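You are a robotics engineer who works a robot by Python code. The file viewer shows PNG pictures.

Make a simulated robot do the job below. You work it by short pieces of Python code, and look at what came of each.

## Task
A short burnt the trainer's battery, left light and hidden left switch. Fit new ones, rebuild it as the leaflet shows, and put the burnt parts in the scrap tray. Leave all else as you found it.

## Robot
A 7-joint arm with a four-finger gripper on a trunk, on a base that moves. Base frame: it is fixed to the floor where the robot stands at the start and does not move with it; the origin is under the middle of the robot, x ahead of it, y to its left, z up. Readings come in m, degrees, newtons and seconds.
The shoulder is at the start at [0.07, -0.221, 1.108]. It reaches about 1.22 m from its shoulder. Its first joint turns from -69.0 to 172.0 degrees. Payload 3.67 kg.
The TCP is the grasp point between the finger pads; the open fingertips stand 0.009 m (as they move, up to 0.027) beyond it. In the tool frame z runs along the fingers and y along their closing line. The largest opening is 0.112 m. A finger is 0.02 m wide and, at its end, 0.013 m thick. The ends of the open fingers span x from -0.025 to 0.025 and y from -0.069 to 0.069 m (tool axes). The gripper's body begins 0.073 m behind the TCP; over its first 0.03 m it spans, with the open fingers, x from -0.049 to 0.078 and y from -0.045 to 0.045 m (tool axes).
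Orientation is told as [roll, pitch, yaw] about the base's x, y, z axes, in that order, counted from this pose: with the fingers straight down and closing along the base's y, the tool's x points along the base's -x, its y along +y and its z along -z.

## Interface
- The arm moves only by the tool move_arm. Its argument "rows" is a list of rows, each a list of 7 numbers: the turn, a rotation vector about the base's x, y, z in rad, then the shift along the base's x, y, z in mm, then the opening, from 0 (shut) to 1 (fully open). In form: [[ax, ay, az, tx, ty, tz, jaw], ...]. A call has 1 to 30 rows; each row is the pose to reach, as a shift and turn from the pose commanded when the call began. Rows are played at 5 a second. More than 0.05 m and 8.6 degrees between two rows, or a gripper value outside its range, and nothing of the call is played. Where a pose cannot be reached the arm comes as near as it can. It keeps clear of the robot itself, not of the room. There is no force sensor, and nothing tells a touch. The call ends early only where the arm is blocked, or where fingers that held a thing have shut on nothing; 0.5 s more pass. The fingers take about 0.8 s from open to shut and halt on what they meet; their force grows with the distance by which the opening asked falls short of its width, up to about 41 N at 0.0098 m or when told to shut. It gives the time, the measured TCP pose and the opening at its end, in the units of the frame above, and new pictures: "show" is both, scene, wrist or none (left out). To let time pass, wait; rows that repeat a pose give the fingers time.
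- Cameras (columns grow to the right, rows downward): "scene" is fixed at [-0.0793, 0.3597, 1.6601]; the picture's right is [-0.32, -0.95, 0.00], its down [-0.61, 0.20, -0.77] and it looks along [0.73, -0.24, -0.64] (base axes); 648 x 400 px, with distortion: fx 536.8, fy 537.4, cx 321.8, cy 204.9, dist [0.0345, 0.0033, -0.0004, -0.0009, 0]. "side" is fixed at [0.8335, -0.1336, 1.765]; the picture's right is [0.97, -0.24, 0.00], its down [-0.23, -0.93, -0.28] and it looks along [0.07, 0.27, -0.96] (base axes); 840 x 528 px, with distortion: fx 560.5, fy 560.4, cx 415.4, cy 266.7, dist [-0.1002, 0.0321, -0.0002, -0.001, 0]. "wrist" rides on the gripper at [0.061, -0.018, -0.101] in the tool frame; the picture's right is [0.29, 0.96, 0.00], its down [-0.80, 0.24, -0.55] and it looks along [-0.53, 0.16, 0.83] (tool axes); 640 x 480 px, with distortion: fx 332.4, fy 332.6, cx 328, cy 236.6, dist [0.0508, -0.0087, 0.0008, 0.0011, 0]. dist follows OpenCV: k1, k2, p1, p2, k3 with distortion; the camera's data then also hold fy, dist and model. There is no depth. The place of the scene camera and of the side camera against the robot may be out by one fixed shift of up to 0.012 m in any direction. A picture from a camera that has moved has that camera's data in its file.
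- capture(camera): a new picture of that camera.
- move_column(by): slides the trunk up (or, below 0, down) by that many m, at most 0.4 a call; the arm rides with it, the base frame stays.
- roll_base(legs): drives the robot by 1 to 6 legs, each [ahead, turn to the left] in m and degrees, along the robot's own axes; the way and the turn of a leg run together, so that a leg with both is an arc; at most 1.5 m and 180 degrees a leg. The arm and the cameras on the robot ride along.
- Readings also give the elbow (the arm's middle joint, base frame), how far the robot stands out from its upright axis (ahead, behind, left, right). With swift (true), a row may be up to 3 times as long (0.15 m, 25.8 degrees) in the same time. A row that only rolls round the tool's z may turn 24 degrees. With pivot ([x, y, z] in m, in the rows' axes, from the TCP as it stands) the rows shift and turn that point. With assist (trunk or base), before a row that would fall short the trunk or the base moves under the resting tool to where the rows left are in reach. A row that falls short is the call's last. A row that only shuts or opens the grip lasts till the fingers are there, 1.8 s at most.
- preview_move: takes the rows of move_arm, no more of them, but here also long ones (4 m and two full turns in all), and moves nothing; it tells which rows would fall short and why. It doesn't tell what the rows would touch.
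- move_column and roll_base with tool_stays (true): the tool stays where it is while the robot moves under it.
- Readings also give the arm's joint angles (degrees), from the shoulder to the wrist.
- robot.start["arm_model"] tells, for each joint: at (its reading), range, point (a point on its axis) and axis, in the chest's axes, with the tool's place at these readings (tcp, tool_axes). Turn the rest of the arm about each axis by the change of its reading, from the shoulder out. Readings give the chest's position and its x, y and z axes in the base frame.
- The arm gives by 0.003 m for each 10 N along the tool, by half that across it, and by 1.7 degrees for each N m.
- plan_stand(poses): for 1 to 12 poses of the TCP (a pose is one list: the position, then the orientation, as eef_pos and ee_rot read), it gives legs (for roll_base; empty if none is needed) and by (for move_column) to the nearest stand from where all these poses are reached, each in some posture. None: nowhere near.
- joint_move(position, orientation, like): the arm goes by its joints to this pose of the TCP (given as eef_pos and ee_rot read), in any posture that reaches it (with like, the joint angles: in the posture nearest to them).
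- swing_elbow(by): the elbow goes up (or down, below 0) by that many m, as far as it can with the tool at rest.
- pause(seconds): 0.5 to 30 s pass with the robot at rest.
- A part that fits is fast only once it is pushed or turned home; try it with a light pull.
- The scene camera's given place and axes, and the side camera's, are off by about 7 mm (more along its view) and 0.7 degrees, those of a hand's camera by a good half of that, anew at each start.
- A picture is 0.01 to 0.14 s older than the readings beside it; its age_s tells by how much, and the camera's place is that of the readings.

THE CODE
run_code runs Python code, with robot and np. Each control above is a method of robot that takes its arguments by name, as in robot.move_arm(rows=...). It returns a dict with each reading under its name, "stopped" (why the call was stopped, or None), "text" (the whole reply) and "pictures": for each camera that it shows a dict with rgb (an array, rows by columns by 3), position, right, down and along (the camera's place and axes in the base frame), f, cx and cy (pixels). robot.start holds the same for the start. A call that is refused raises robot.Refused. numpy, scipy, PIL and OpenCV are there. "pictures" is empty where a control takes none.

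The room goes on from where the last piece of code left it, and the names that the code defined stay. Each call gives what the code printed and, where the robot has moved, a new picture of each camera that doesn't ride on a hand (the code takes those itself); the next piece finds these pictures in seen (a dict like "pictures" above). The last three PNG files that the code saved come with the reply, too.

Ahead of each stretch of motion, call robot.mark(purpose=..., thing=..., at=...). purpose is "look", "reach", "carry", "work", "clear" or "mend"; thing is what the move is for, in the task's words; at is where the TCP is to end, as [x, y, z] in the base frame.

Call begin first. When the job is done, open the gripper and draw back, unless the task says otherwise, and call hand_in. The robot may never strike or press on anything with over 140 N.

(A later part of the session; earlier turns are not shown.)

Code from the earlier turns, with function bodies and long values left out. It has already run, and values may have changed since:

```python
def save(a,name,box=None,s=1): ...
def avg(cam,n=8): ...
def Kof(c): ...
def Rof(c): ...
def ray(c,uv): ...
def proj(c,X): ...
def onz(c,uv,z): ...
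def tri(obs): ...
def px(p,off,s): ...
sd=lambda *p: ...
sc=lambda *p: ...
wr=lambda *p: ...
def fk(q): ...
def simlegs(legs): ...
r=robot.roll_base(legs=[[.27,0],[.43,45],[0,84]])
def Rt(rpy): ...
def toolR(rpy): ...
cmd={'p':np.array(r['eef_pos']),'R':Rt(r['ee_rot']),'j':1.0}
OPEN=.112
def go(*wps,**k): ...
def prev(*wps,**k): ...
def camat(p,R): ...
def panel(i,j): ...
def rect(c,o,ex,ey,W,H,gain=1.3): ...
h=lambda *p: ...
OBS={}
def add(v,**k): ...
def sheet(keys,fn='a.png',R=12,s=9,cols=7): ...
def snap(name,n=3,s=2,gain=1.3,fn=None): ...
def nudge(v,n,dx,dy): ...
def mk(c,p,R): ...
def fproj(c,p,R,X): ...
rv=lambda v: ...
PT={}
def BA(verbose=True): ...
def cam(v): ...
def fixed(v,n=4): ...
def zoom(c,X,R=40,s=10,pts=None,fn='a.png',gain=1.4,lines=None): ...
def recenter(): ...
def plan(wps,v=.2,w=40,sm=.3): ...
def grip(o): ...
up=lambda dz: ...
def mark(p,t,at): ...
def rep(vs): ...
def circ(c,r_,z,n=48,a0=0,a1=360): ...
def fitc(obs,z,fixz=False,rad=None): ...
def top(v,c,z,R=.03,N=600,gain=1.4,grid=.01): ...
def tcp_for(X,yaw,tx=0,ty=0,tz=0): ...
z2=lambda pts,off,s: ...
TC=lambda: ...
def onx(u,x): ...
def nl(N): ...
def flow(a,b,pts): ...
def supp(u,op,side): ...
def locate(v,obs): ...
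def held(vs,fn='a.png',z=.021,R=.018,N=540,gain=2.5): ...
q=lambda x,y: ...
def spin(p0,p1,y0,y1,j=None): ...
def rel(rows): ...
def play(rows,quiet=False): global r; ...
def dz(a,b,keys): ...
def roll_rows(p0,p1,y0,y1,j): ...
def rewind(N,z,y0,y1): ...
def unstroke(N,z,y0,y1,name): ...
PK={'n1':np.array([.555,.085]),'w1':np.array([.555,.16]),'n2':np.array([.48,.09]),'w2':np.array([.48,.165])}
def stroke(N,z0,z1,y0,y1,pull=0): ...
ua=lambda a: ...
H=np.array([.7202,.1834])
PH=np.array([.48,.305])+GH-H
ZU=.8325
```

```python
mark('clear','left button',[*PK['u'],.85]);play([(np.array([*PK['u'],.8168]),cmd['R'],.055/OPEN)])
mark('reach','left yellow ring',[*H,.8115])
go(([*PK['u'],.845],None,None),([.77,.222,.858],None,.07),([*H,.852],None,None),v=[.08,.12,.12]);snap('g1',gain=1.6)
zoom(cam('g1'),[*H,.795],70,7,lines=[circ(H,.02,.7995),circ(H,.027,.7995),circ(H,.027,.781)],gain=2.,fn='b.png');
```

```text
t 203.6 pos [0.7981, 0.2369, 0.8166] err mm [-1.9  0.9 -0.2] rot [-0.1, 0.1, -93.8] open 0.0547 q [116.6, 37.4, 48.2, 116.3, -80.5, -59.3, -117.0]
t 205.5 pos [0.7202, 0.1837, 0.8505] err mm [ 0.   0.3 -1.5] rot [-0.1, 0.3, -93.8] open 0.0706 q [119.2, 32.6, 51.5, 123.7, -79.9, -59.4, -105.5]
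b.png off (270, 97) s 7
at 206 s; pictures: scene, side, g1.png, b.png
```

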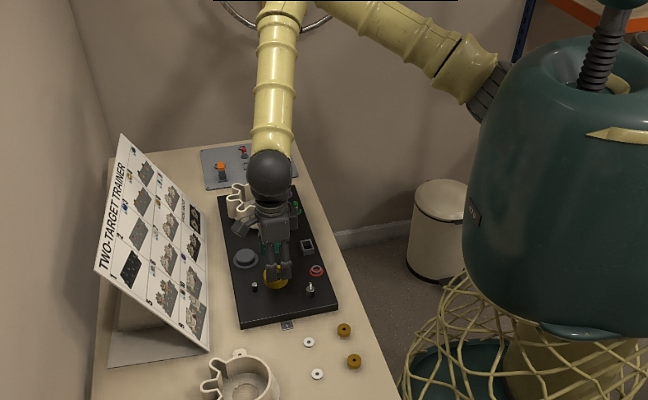

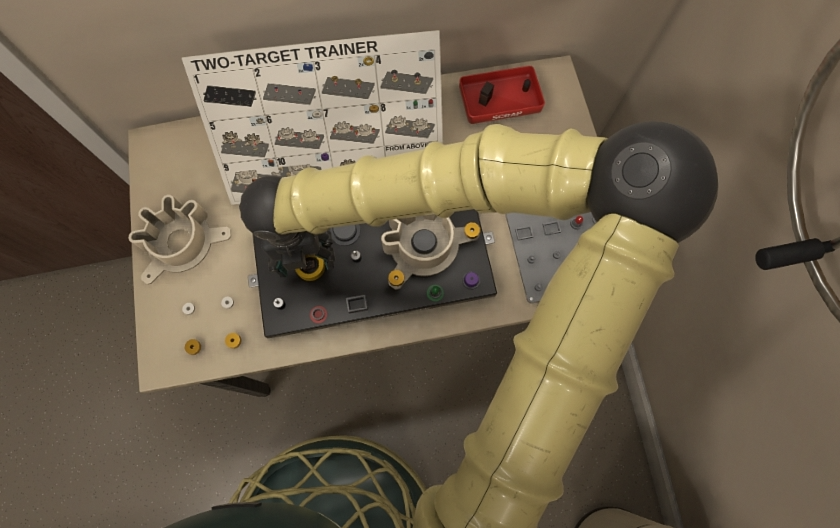

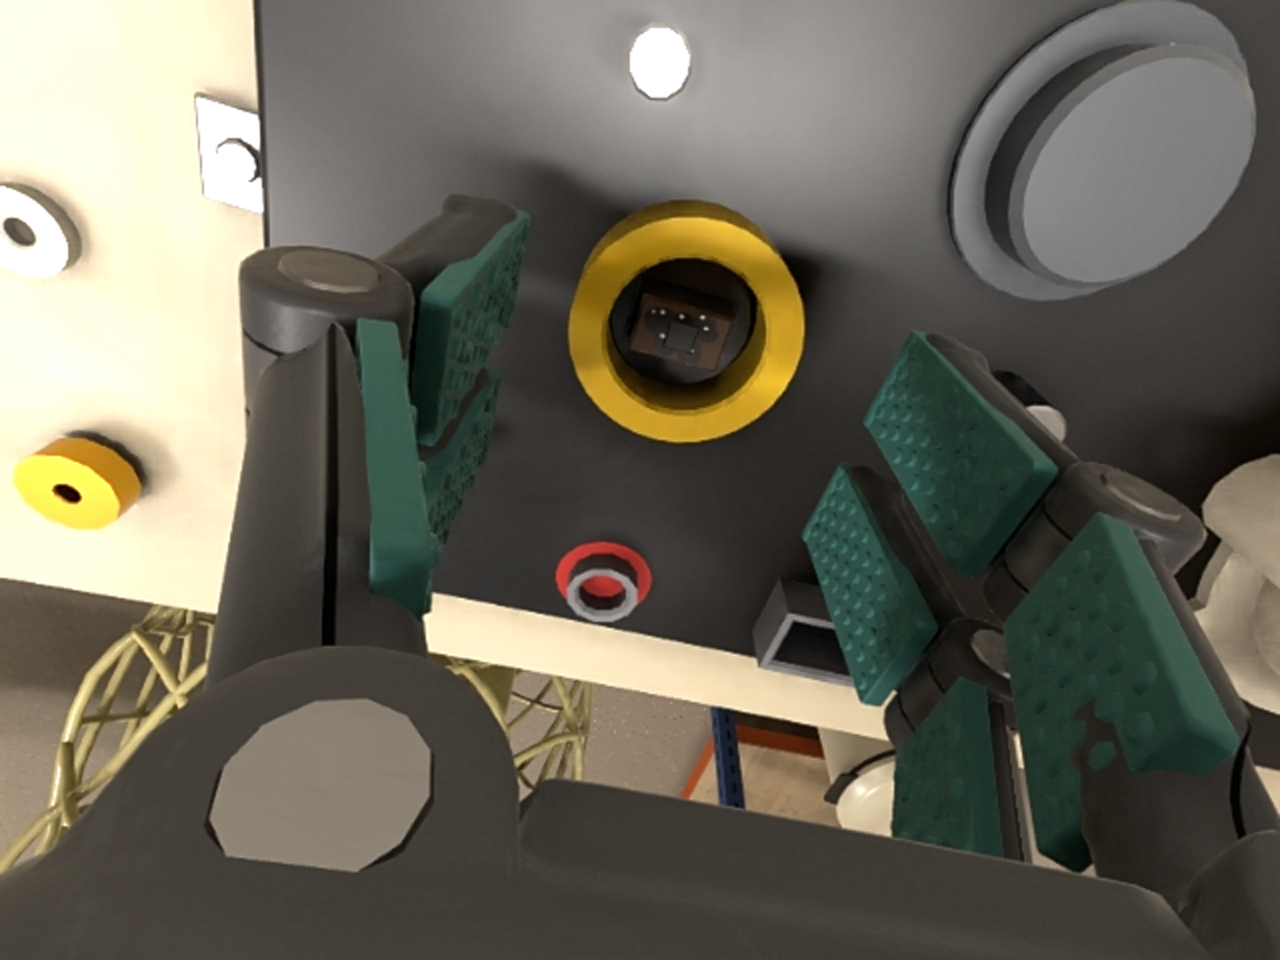

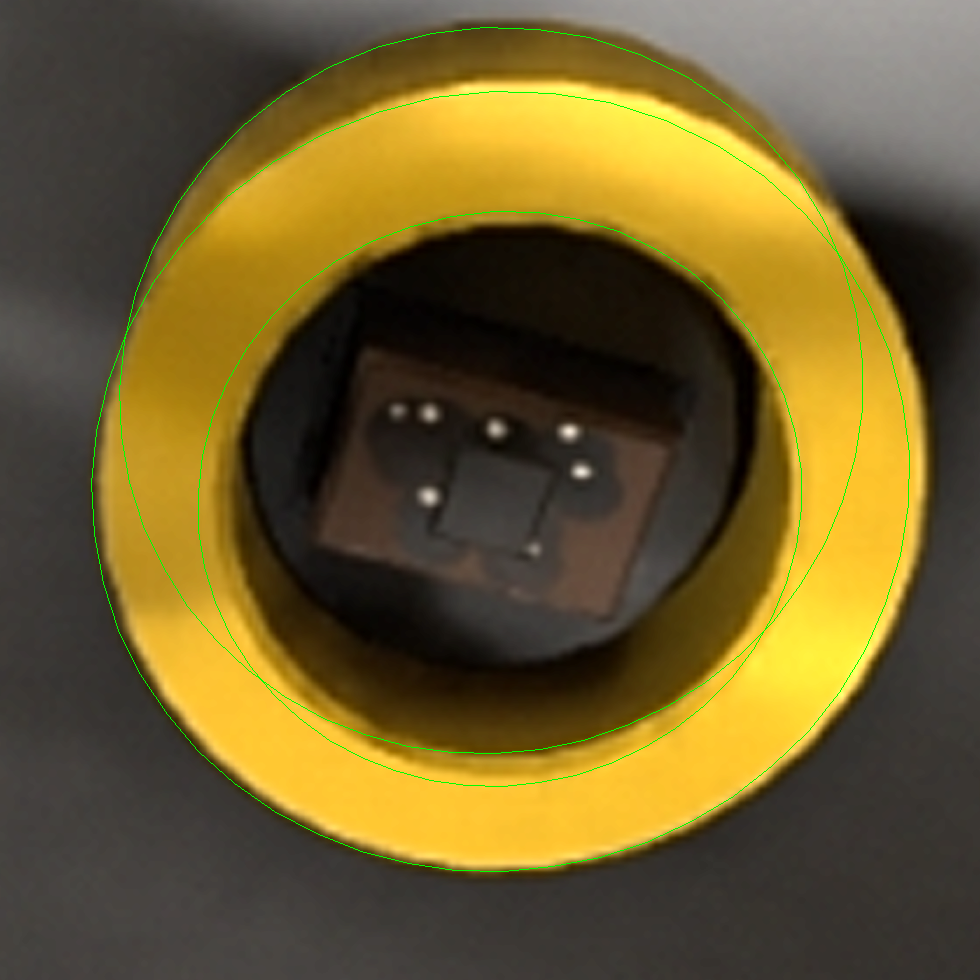

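```python
ZG=.812;G=H+[.0005,0]
go(([*G,.82],None,.066),([*G,ZG],None,None),v=[.07,.03]);grip(.049);snap('g2',s=1)
PK['g']=np.array([.662,.242]);mark('carry','left yellow ring',[*PK['g'],ZG])
go((up(.03),None,None),v=.045);snap('g3',s=1);rep(['g1','g2','g3'])
assert abs(r['opening']-.0535)<.003 and abs(r['eef_pos'][2]-cmd['p'][2])<.0035
go(([*G,.856],256,None),([*PK['g'],.856],182,None),([*PK['g'],.845],176.4,None),([*PK['g'],.818],None,None),([*PK['g'],ZG-.0003],None,None),v=[.08,.1,.08,.07,.025],w=42);snap('g4',s=1)
mark('clear','left yellow ring',[*PK['g'],.85]);grip(.066)
mark('reach','burnt left switch',[*H,.811])
go(([*PK['g'],.848],None,None),([*H,.85],None,.036),v=[.08,.1]);snap('s1',gain=1.6)
save(np.hstack([top('g1',H,.793,.02,700,3.,.005),top('s1',H,.793,.02,700,3.,.005)]),'b.png')
zoom(cam('s1'),[*H,.788],45,10,gain=3.);
```

```text
t 207.2 pos [0.7199, 0.184, 0.8108] err mm [-0.8  0.6 -1.2] rot [-0.2, 0.2, -93.8] open 0.0673 q [116.5, 31.3, 49.7, 123.1, -83.5, -56.9, -103.7]
t 207.7 pos [0.7202, 0.1841, 0.8105] err mm [-0.5  0.7 -1.5] rot [-0.2, 0.2, -93.8] open 0.0528 q [116.5, 31.4, 49.7, 123.1, -83.5, -56.9, -103.8]
t 209.0 pos [0.7201, 0.184, 0.8418] err mm [-0.6  0.6 -0.2] rot [-0.2, 0.2, -93.9] open 0.0528 q [119.1, 32.1, 50.6, 123.4, -80.2, -58.3, -105.5]
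g1 read [ 0.   0.3 -1.5] cam [-1.  -1.  -2.2] fit [-0.2 -0.2 -0.8] [ -0.06   0.35 -93.7 ]
g2 read [-0.5  0.7 -1.5] cam [-0.5 -1.1 -0. ] fit [-0.2 -0.1 -0.3] [ -0.14   0.34 -93.81]
g3 read [-0.6  0.6 -0.2] cam [-0.9 -0.3  0.2] fit [-0.3  0.1  0. ] [ -0.14   0.24 -93.8 ]
t 212.8 pos [0.6613, 0.2429, 0.811] err mm [-0.7  0.9 -0.7] rot [0.0, -0.1, 176.6] open 0.0528 q [119.6, 18.7, 45.4, 113.5, -72.4, -50.0, -18.9]
t 213.4 pos [0.6616, 0.243, 0.8108] err mm [-0.4  1.  -0.9] rot [0.0, -0.1, 176.6] open 0.0661 q [119.6, 18.7, 45.4, 113.5, -72.4, -50.0, -18.9]
t 215.6 pos [0.7186, 0.1821, 0.8503] err mm [-1.6 -1.3  0.3] rot [-0.1, 0.4, 176.6] open 0.0353 q [126.4, 26.7, 42.9, 123.7, -74.3, -51.0, -18.2]
a.png off (293, 117) s 10
at 216 s; pictures: scene, side, s1.png, b.png, a.png
```

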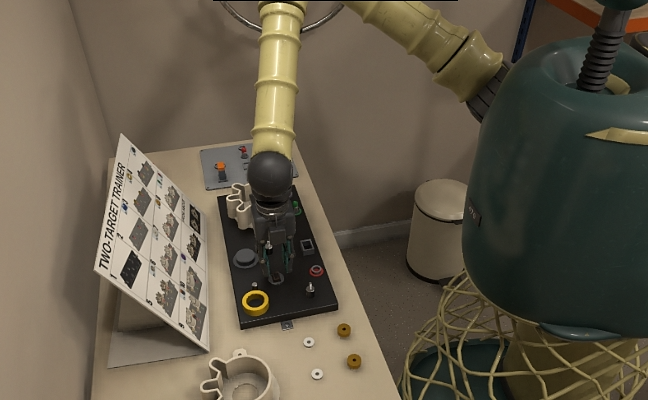

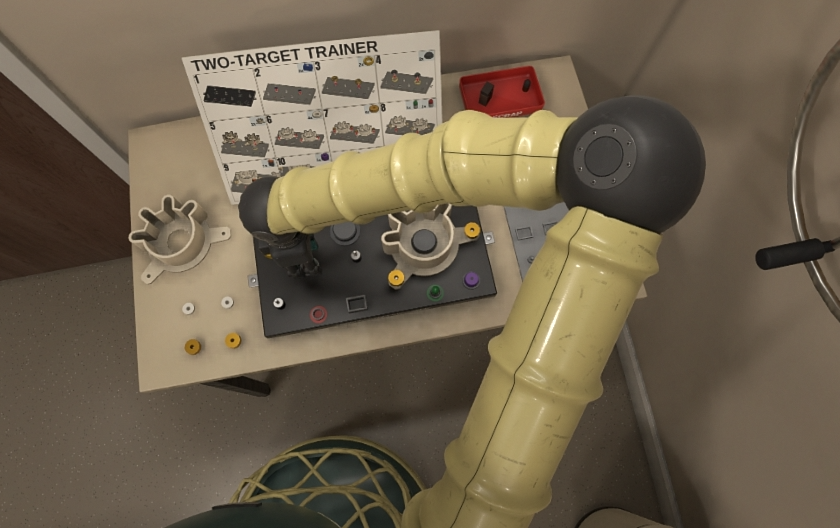

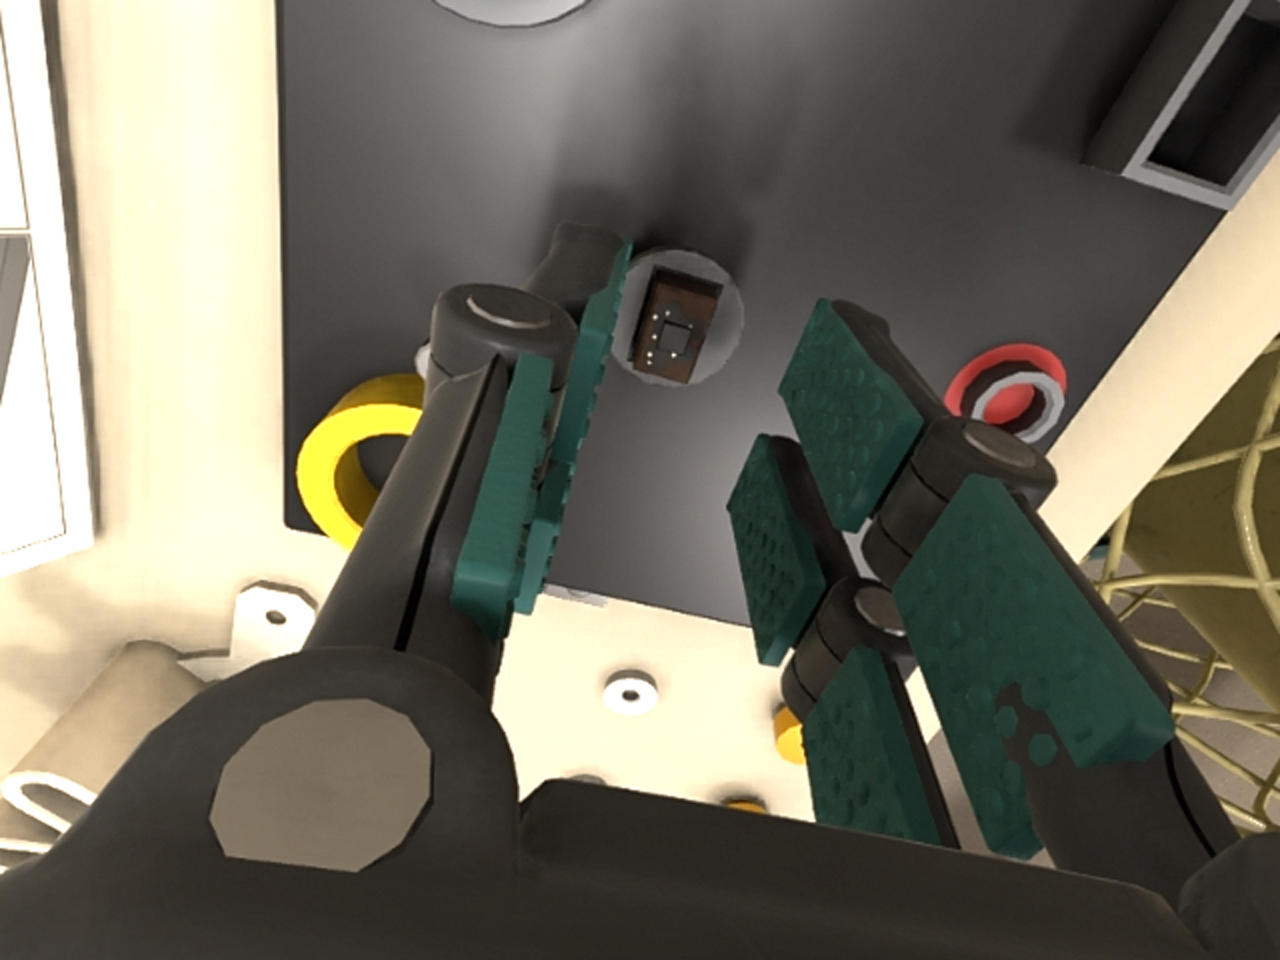

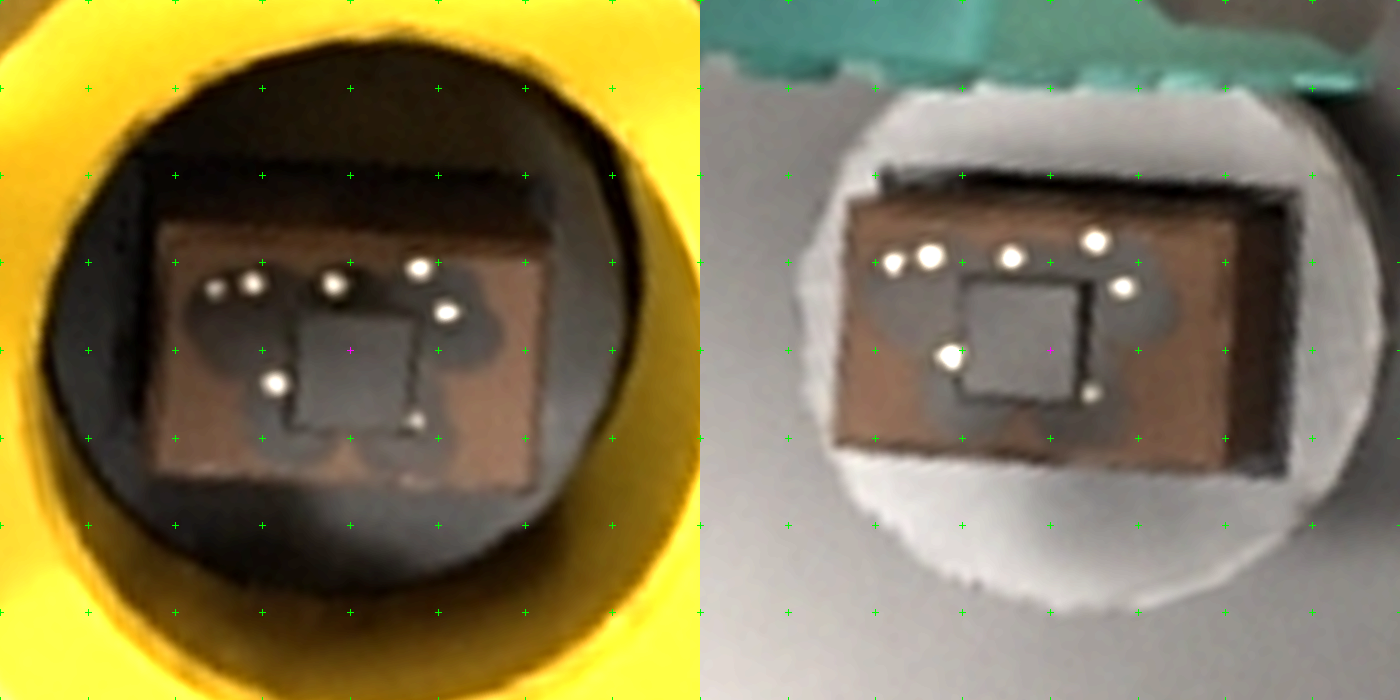

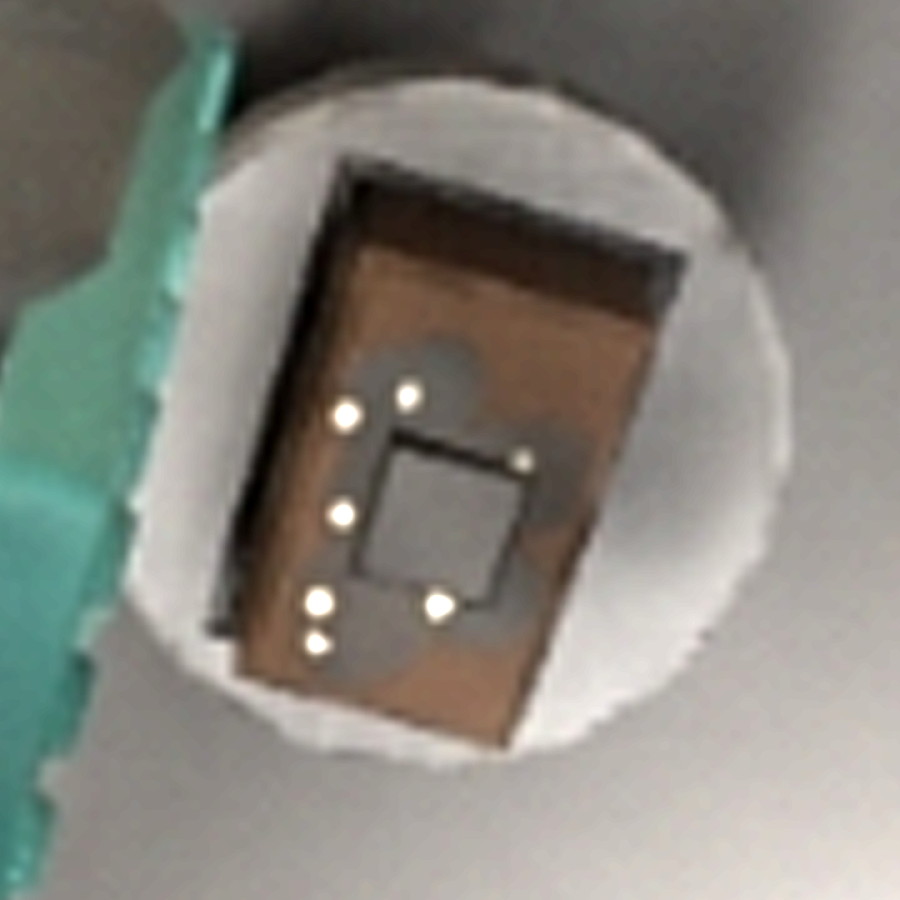

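```python
def addtop(v,c,z,R,N,x0=0,**k):
    for n,(x,y) in k.items(): OBS[(v,n)]=proj(cam(v),[c[0]-R+(x-x0)*2*R/N,c[1]+R-y*2*R/N,z])[0]
addtop('g1',H,.793,.02,700,d1=(215,289),d4=(419,267),d6=(275,383),d7=(416,420),sBL=(157,222),sBR=(548,257),sFR=(533,492),sFL=(146,470))
addtop('s1',H,.793,.02,700,700,d1=(893,263),d4=(1095,241),d6=(950,356),d7=(1091,393),sBL=(850,204),sBR=(1238,225),sFR=(1226,468),sFL=(834,445))
add('u4',d1=(238,521),d4=(294,526),d6=(256,542),sBL=(225,504),sFL=(226,553),post=(122,309),st2=(669,706))
add('g1',post=(660,62),kB=(195,94),kF=(203,197),hFL=(759,666));add('u1',post=(661,62),kB=(261,90),kF=(265,181));add('s1',hBL=(1122,176),hFL=(1232,211));add('h1',st2=(860,151),st1=(385,489),nutR1=(1143,340))
add('m1',nutL2=(682,348),hFL=(262,32),hBL=(391,74),hBR=(379,235),hFR=(267,202))
BA(['d1','d4','d6','d7','sBL','sBR','sFR','sFL','post','st1','st2','nutL1','nutL2','hFL','hFR','hBL','hBR'])
SW=np.mean([PT[k] for k in('sBL','sBR','sFR','sFL')],0);print(SW)
for z in(.783,.785,.787): print(z,[onz(cam('s1'),px(p,(293,117),10),z)[:2] for p in[(338,152),(692,258),(205,632)]],(onz(cam('s1'),px((692,258),(293,117),10),z)+onz(cam('s1'),px((205,632),(293,117),10),z))/2)
```

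```text
dt [-5.9818 -4.7176  6.8421] [0.2865 0.2178 0.5474] dr [-0.025   0.2418  0.0334] off [-0.1403 -0.2068 -0.2081] ab [-0.2932  0.2788  0.4748] ztip [0.0316, 0.06, 0.1119] [0.0266 0.0239 0.0083]
[('b1', 'hBL', array([ 0.1, -1.3])), ('l1', 'hBL', array([0.5, 1.2])), ('finger rms', 0.6940086020815859)]
d1 [0.7125 0.1878 0.7958] [0.3 0.4 0.9]
d4 [0.7238 0.189  0.796 ] [0.3 0.4 0.9]
d6 [0.7157 0.1826 0.7959] [0.3 0.4 0.9]
d7 [0.7237 0.1805 0.7962] [0.3 0.4 1. ]
hBL [0.7734 0.1049 0.7974] [0.2 0.2 0.7]
hBR [0.8078 0.1028 0.7977] [0.3 0.3 0.7]
hFL [0.772  0.0794 0.7974] [0.2 0.2 0.7]
hFR [0.8062 0.0774 0.798 ] [0.3 0.3 0.7]
nutL1 [0.6542 0.1248 0.8262] [0.3 0.3 0.8]
nutL2 [0.808  0.1784 0.8269] [0.3 0.3 0.7]
post [0.703  0.235  0.8022] [0.3 0.3 0.9]
sBL [0.7095 0.1909 0.7945] [0.3 0.4 0.9]
sBR [0.7314 0.1895 0.7951] [0.3 0.4 1.1]
sFL [0.7087 0.1774 0.7951] [0.3 0.4 0.9]
sFR [0.7306 0.1759 0.7944] [0.3 0.4 1. ]
st1 [0.6537 0.1251 0.8215] [0.5 0.7 1.6]
st2 [0.8081 0.1775 0.8183] [0.4 0.5 0.9]
[0.7201 0.1834 0.7948]
0.783 [array([0.7318, 0.1913]), array([0.7308, 0.1733]), array([0.7063, 0.1924])] [0.7185 0.1829 0.783 ]
0.785 [array([0.7324, 0.1914]), array([0.7314, 0.1736]), array([0.7071, 0.1925])] [0.7192 0.1831 0.785 ]
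0.787 [array([0.7329, 0.1915]), array([0.7319, 0.174 ]), array([0.708 , 0.1926])] [0.72   0.1833 0.787 ]
at 216 s; pictures: none, as the robot has not moved
```

```python
recenter();SW=np.array([.7201,.1834]);ZS=.816
go(([*SW,.823],None,.028),([*SW,ZS],None,None),v=[.07,.03]);snap('s2',s=1);grip(0);snap('s3',s=1.5,gain=2.)
mark('work','burnt left switch',[*SW,.84])
go((up(.022),None,None),v=.03);snap('s4',s=1.5,gain=2.);rep(['s2','s3','s4']);held(['s2','s3','s4'],z=.0205,gain=3.)
```

```text
t 217.0 pos [0.7216, 0.1833, 0.8164] err mm [ 1.5 -0.1  0.4] rot [-0.2, 0.3, 176.6] open 0.0285 q [123.5, 25.8, 41.6, 123.1, -77.8, -49.0, -16.2]
t 217.8 pos [0.7195, 0.1847, 0.8154] err mm [-0.6  1.3 -0.6] rot [-0.2, 0.3, 176.6] open 0.014 q [123.4, 25.7, 41.6, 123.0, -77.7, -49.0, -16.2]
t 219.3 pos [0.7197, 0.1842, 0.8382] err mm [-0.4  0.8  0.2] rot [-0.2, 0.3, 176.6] open 0.014 q [125.4, 26.3, 42.4, 123.4, -75.4, -50.2, -17.6]
s2 read [ 1.5 -0.1  0.4] cam [ 0.8 -1.3  0.8] fit [ 0.5 -0.3  0.3] [ -0.09   0.32 176.57]
s3 read [-0.6  1.3 -0.6] cam [-0.   0.   0.3] fit [-0.1  0.3 -0.1] [ -0.17   0.36 176.6 ]
s4 read [-0.4  0.8  0.2] cam [ 0.2 -0.2 -1.1] fit [-0.   0.1 -0.2] [ -0.2    0.41 176.61]
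at 219 s; pictures: scene, side, s3.png, s4.png, a.png
```

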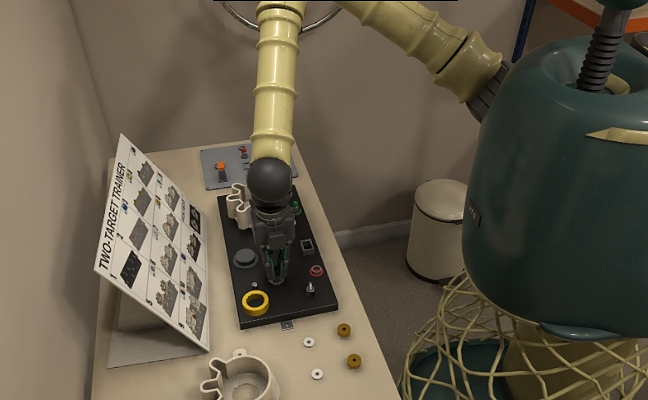

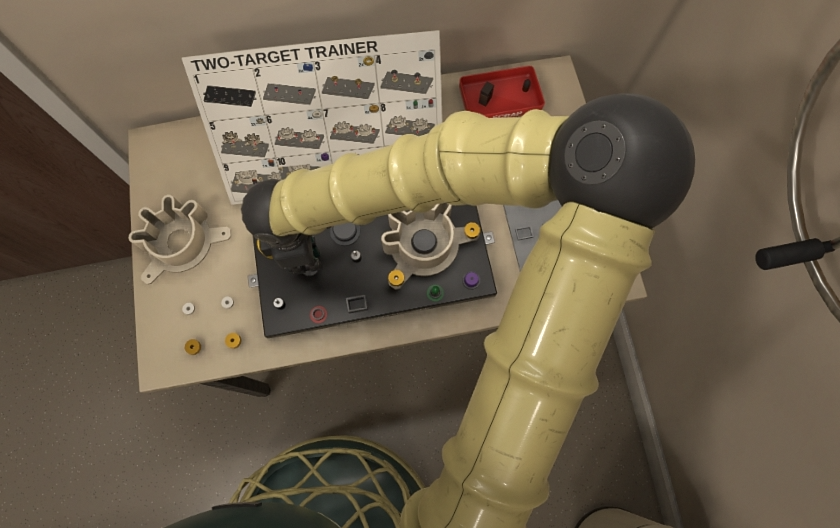

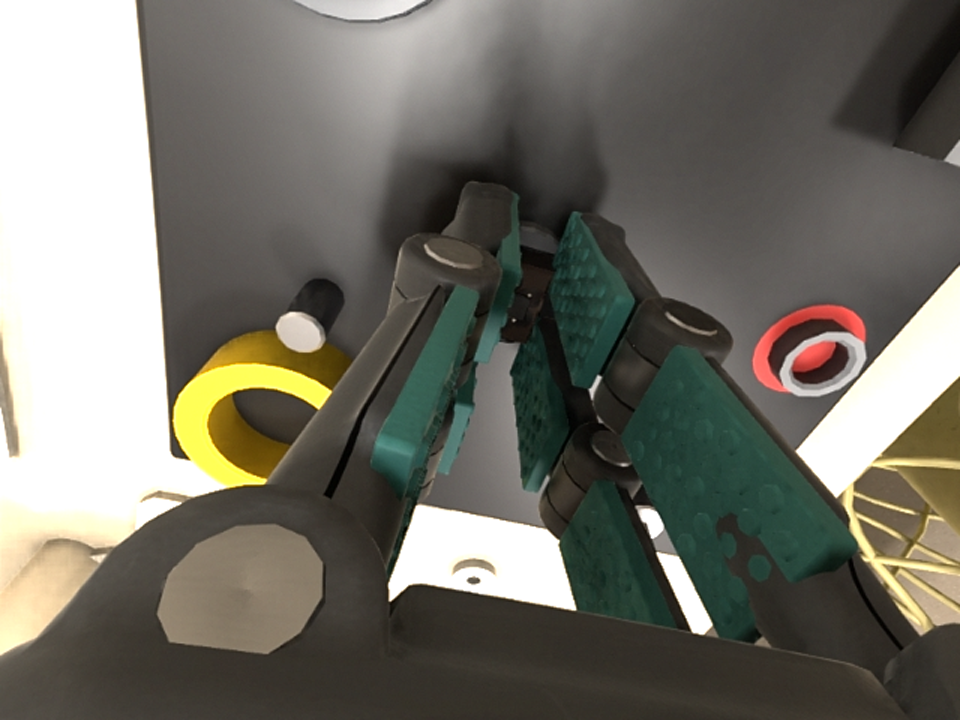

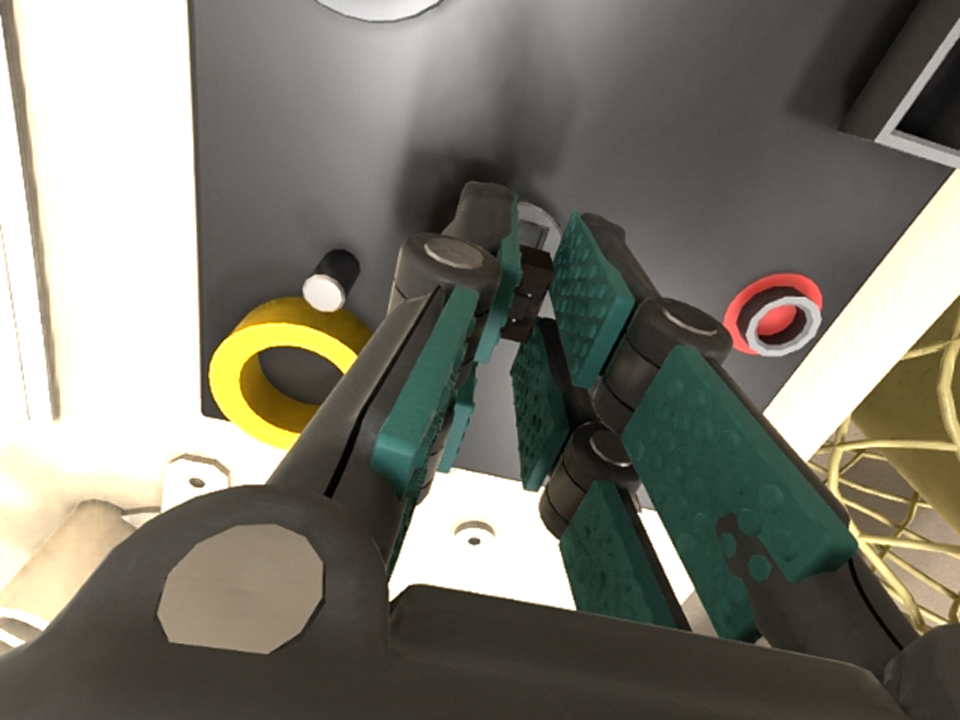

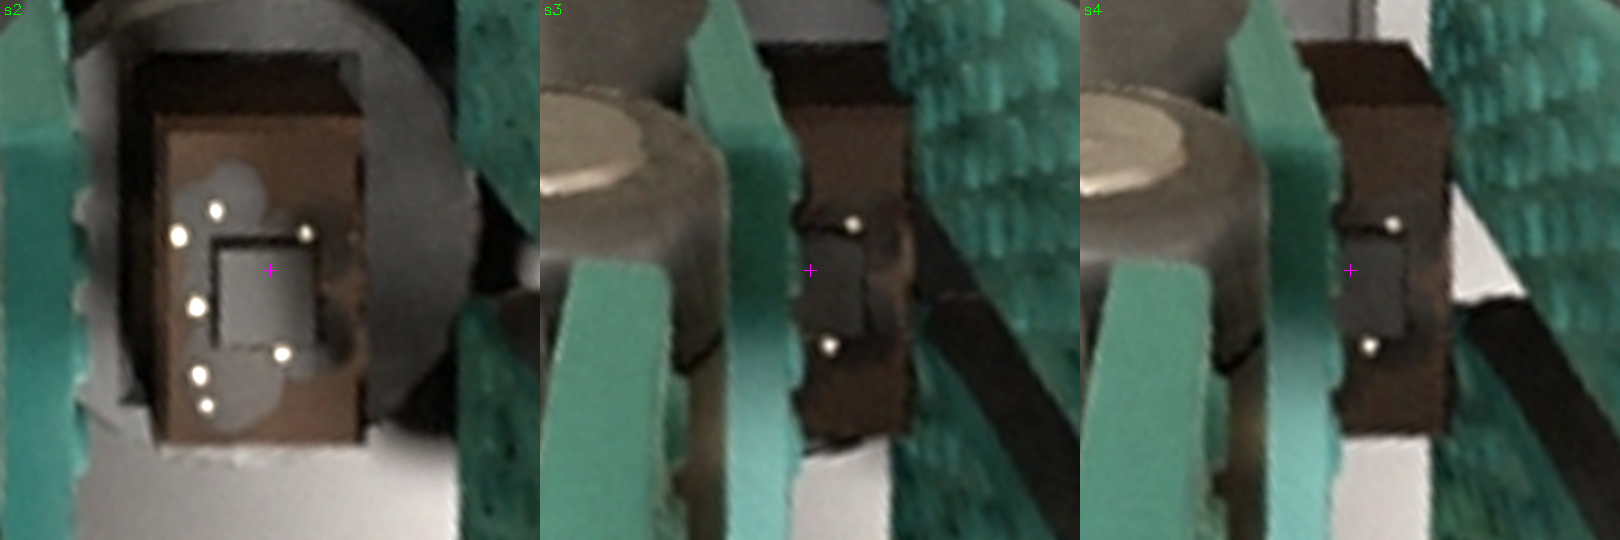

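```python
mark('carry','burnt left switch',[1.189,.45,.797])
go(([*SW,.915],None,None),([1.09,.25,.92],None,None),([1.189,.44,.88],None,None),([1.189,.45,.85],None,None),([1.189,.45,.803],None,None),([1.189,.45,.7968],None,None),v=[.15,.23,.22,.12,.08,.03]);snap('s5',s=1)
mark('clear','burnt left switch',[1.189,.45,.86]);grip(.028)
NS=PT['nsw'][:2].copy();mark('reach','new switch',[*NS,.797])
go(([1.189,.45,.86],None,None),([1.195,.30,.885],150,.05),([1.20,.17,.885],135,None),v=[.12,.2,.2]);snap('p0');print(r['elbow'])
```

```text
t 224.1 pos [1.1889, 0.452, 0.7982] err mm [-0.1  2.   1.4] rot [0.1, 0.1, 176.5] open 0.014 q [105.8, 39.0, 42.6, 59.8, -58.4, -66.1, -87.0]
t 224.8 pos [1.1889, 0.4515, 0.7968] err mm [-0.1  1.5  0. ] rot [0.1, 0.1, 176.5] open 0.0285 q [105.9, 39.0, 42.6, 59.9, -58.4, -66.0, -87.0]
t 227.6 pos [1.1991, 0.1719, 0.8848] err mm [-0.9  1.9 -0.2] rot [0.0, -0.1, 135.2] open 0.0492 q [144.9, 67.2, 20.8, 105.1, -75.5, -69.8, -31.1]
[1.2748, -0.2782, 1.2646]
at 228 s; pictures: scene, side, s5.png, p0.png
```

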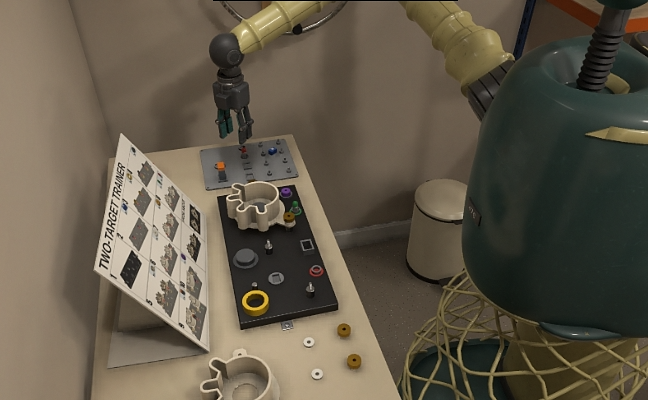

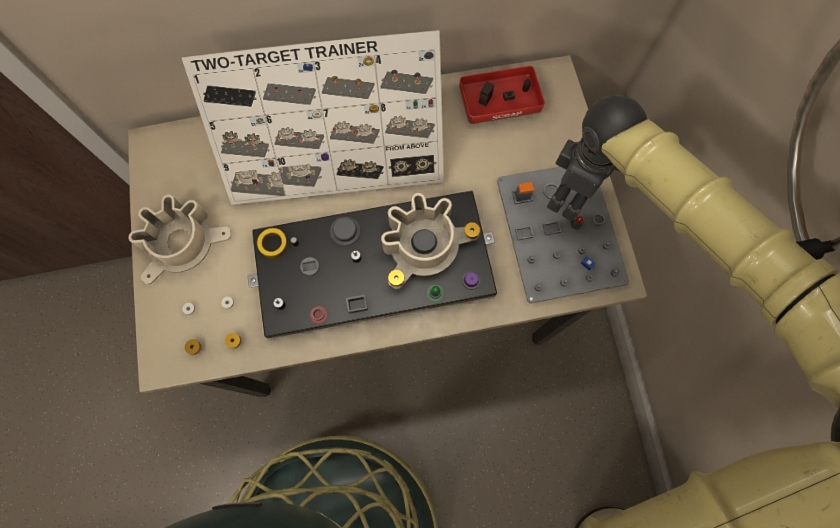

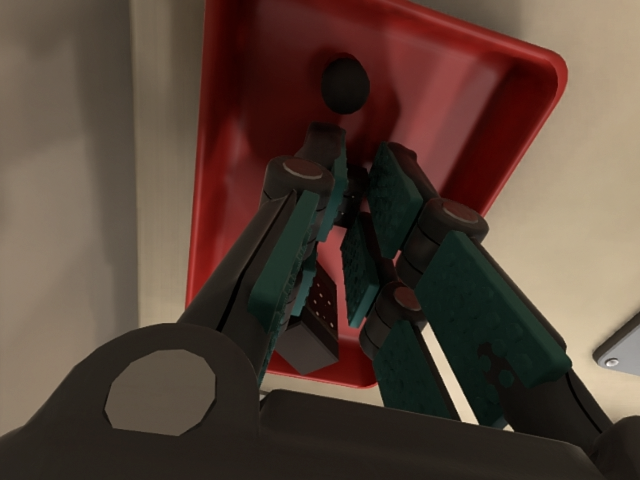

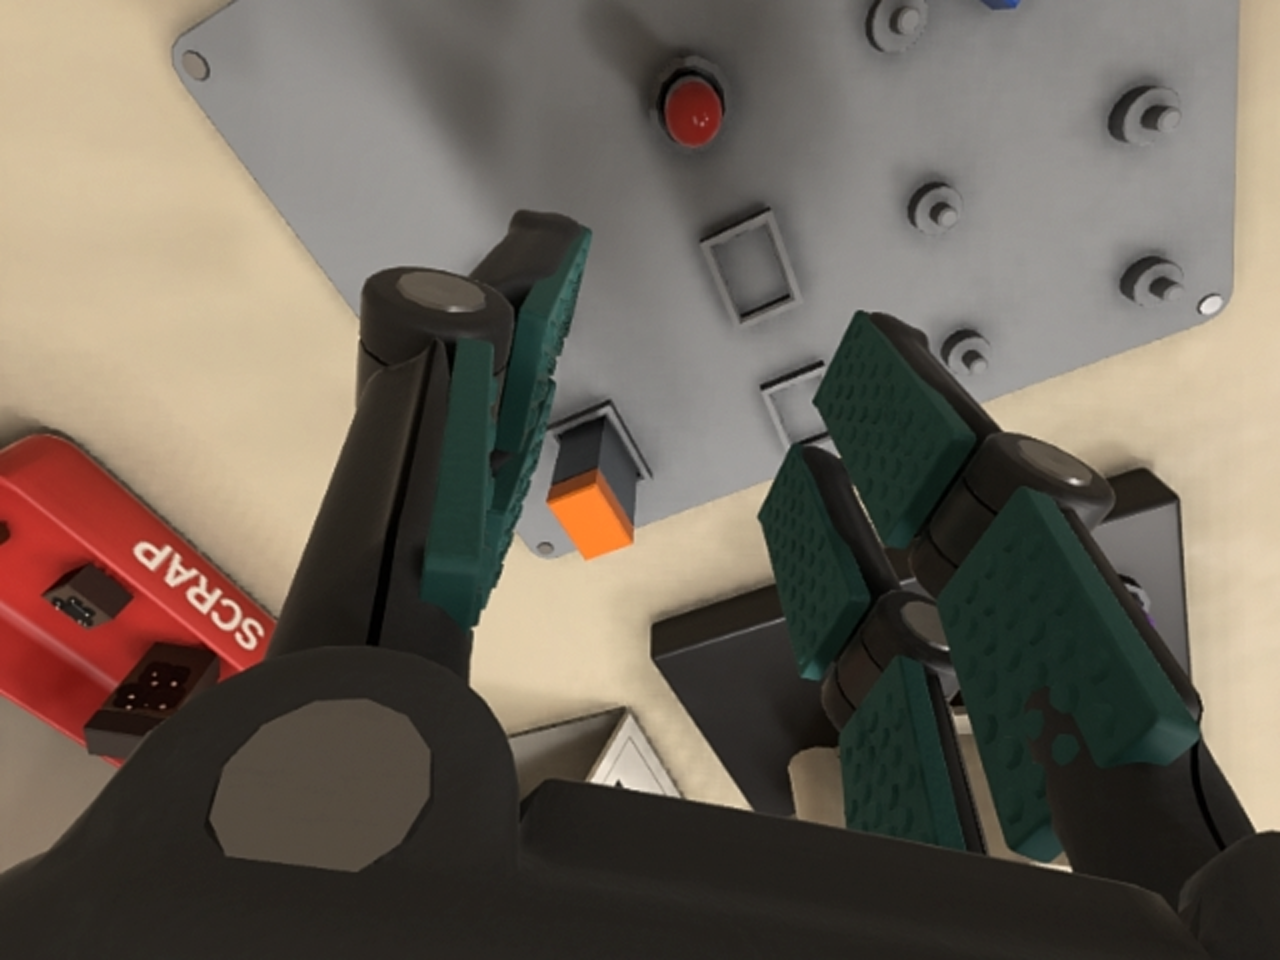

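```python
HT=tri([(cam('S'),np.array([758.5,259.])),(cam('C'),np.array([297.5,30.]))]);print('handle tip',HT);HT=HT[0]
def clear_():
    e=np.array(r['elbow']);w_=np.array(r['eef_pos'])-toolR(r['ee_rot'])[:,2]*.2215;t=np.clip((HT-e)@(w_-e)/((w_-e)@(w_-e)),0,1);print('forearm axis to handle',np.linalg.norm(e+t*(w_-e)-HT).round(3),'t',t.round(2),'elbow',e)
clear_()
add('p0',pBR=(196,65),pBL=(545,548),pFL=(1210,304),pg13=(907,21),pg12=(947,217),pg11=(977,364),pg21=(1172,291),pg22=(1167,120),bBR=(652,655),bFR=(1179,502),oBR=(548,502),oFR=(597,483),oFL=(634,542),oBL=(586,561))
add('t1',pg21=(367,46),pg22=(275,157),pg23=(199,252),pg24=(130,335),pg11=(497,191),pg12=(408,280),pg13=(329,359),pg14=(259,429))
sheet([k for k in OBS if k[0]=='p0' or k[1][:2]=='pg'])
BA(['pBR','pBL','pFL','pFR','pg11','pg12','pg13','pg21','pg22','nsw','nbat'])
```

```text
handle tip (array([ 1.3403, -0.0512,  1.0806]), [array([-0.2,  0.9]), array([-0.4, -0.2])])
forearm axis to handle 0.146 t 0.54 elbow [ 1.2748 -0.2782  1.2646]
dt [-5.9907 -4.6788  6.8231] [0.2809 0.2083 0.5477] dr [-0.0148  0.249   0.0507] off [-0.0744  0.0734  0.0062] ab [-0.2924  0.2779  0.4714] ztip [0.0316, 0.06, 0.1119] [0.0266 0.0239 0.0083]
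[('b1', 'hBL', array([ 0.1, -1.3])), ('l1', 'hBL', array([0.5, 1.2])), ('finger rms', 0.6914352649644764)]
nbat [1.1467 0.2277 0.8128] [1.4 1.2 2.4]
nsw [1.2275 0.0654 0.7811] [1.5 0.6 2.1]
pBL [1.1175 0.2745 0.7636] [0.7 0.8 1.3]
pBR [1.3046 0.2633 0.763 ] [0.8 1.2 2.2]
pFL [1.1039 0.0273 0.7655] [0.7 0.6 1.1]
pFR [1.29   0.017  0.7642] [1.7 0.8 2. ]
pg11 [1.126  0.0993 0.7783] [0.5 0.5 1.1]
pg12 [1.1757 0.0962 0.7782] [0.5 0.5 1.1]
pg13 [1.226  0.0936 0.7783] [0.5 0.5 1.2]
pg21 [1.1228 0.0442 0.7788] [0.5 0.6 1.1]
pg22 [1.1728 0.0413 0.7793] [0.5 0.6 1.1]
at 228 s; pictures: a.png
```

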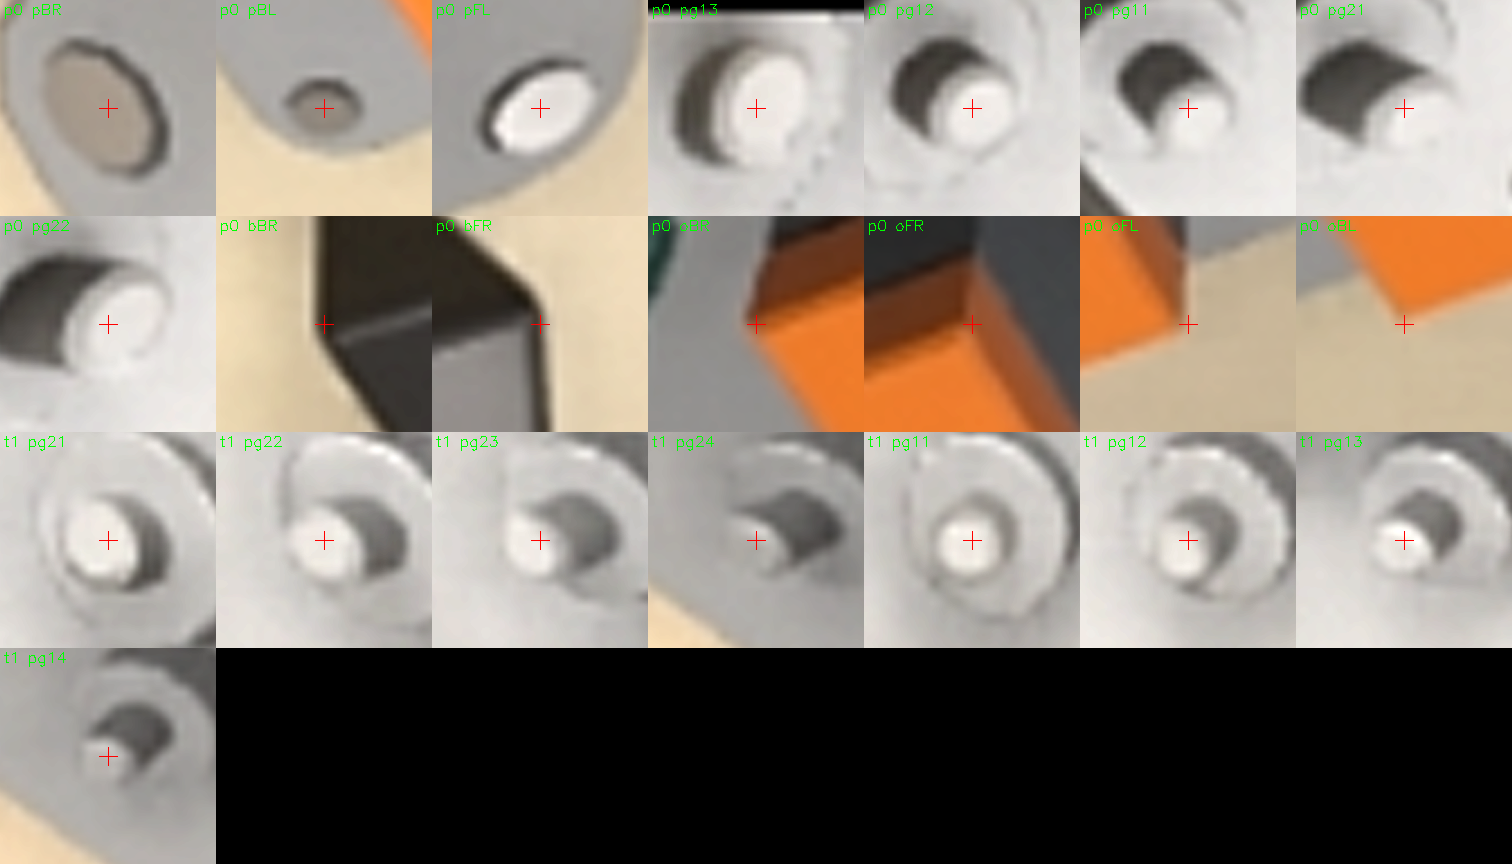

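```python
go(([1.218,.08,.865],125,.036),([1.222,.072,.835],123,None),v=[.14,.08]);snap('p1');clear_()
zoom(cam('p1'),[*NS,.775],80,7,gain=1.5);
```

```text
t 229.5 pos [1.222, 0.072, 0.8352] err mm [0.  0.  0.2] rot [0.2, 0.1, 123.2] open 0.0371 q [161.4, 89.6, 12.4, 113.5, -92.2, -84.5, -18.8]
forearm axis to handle 0.096 t 0.7 elbow [ 1.301  -0.3986  1.1075]
a.png off (261, 66) s 7
at 229 s; pictures: scene, side, p1.png, a.png
```

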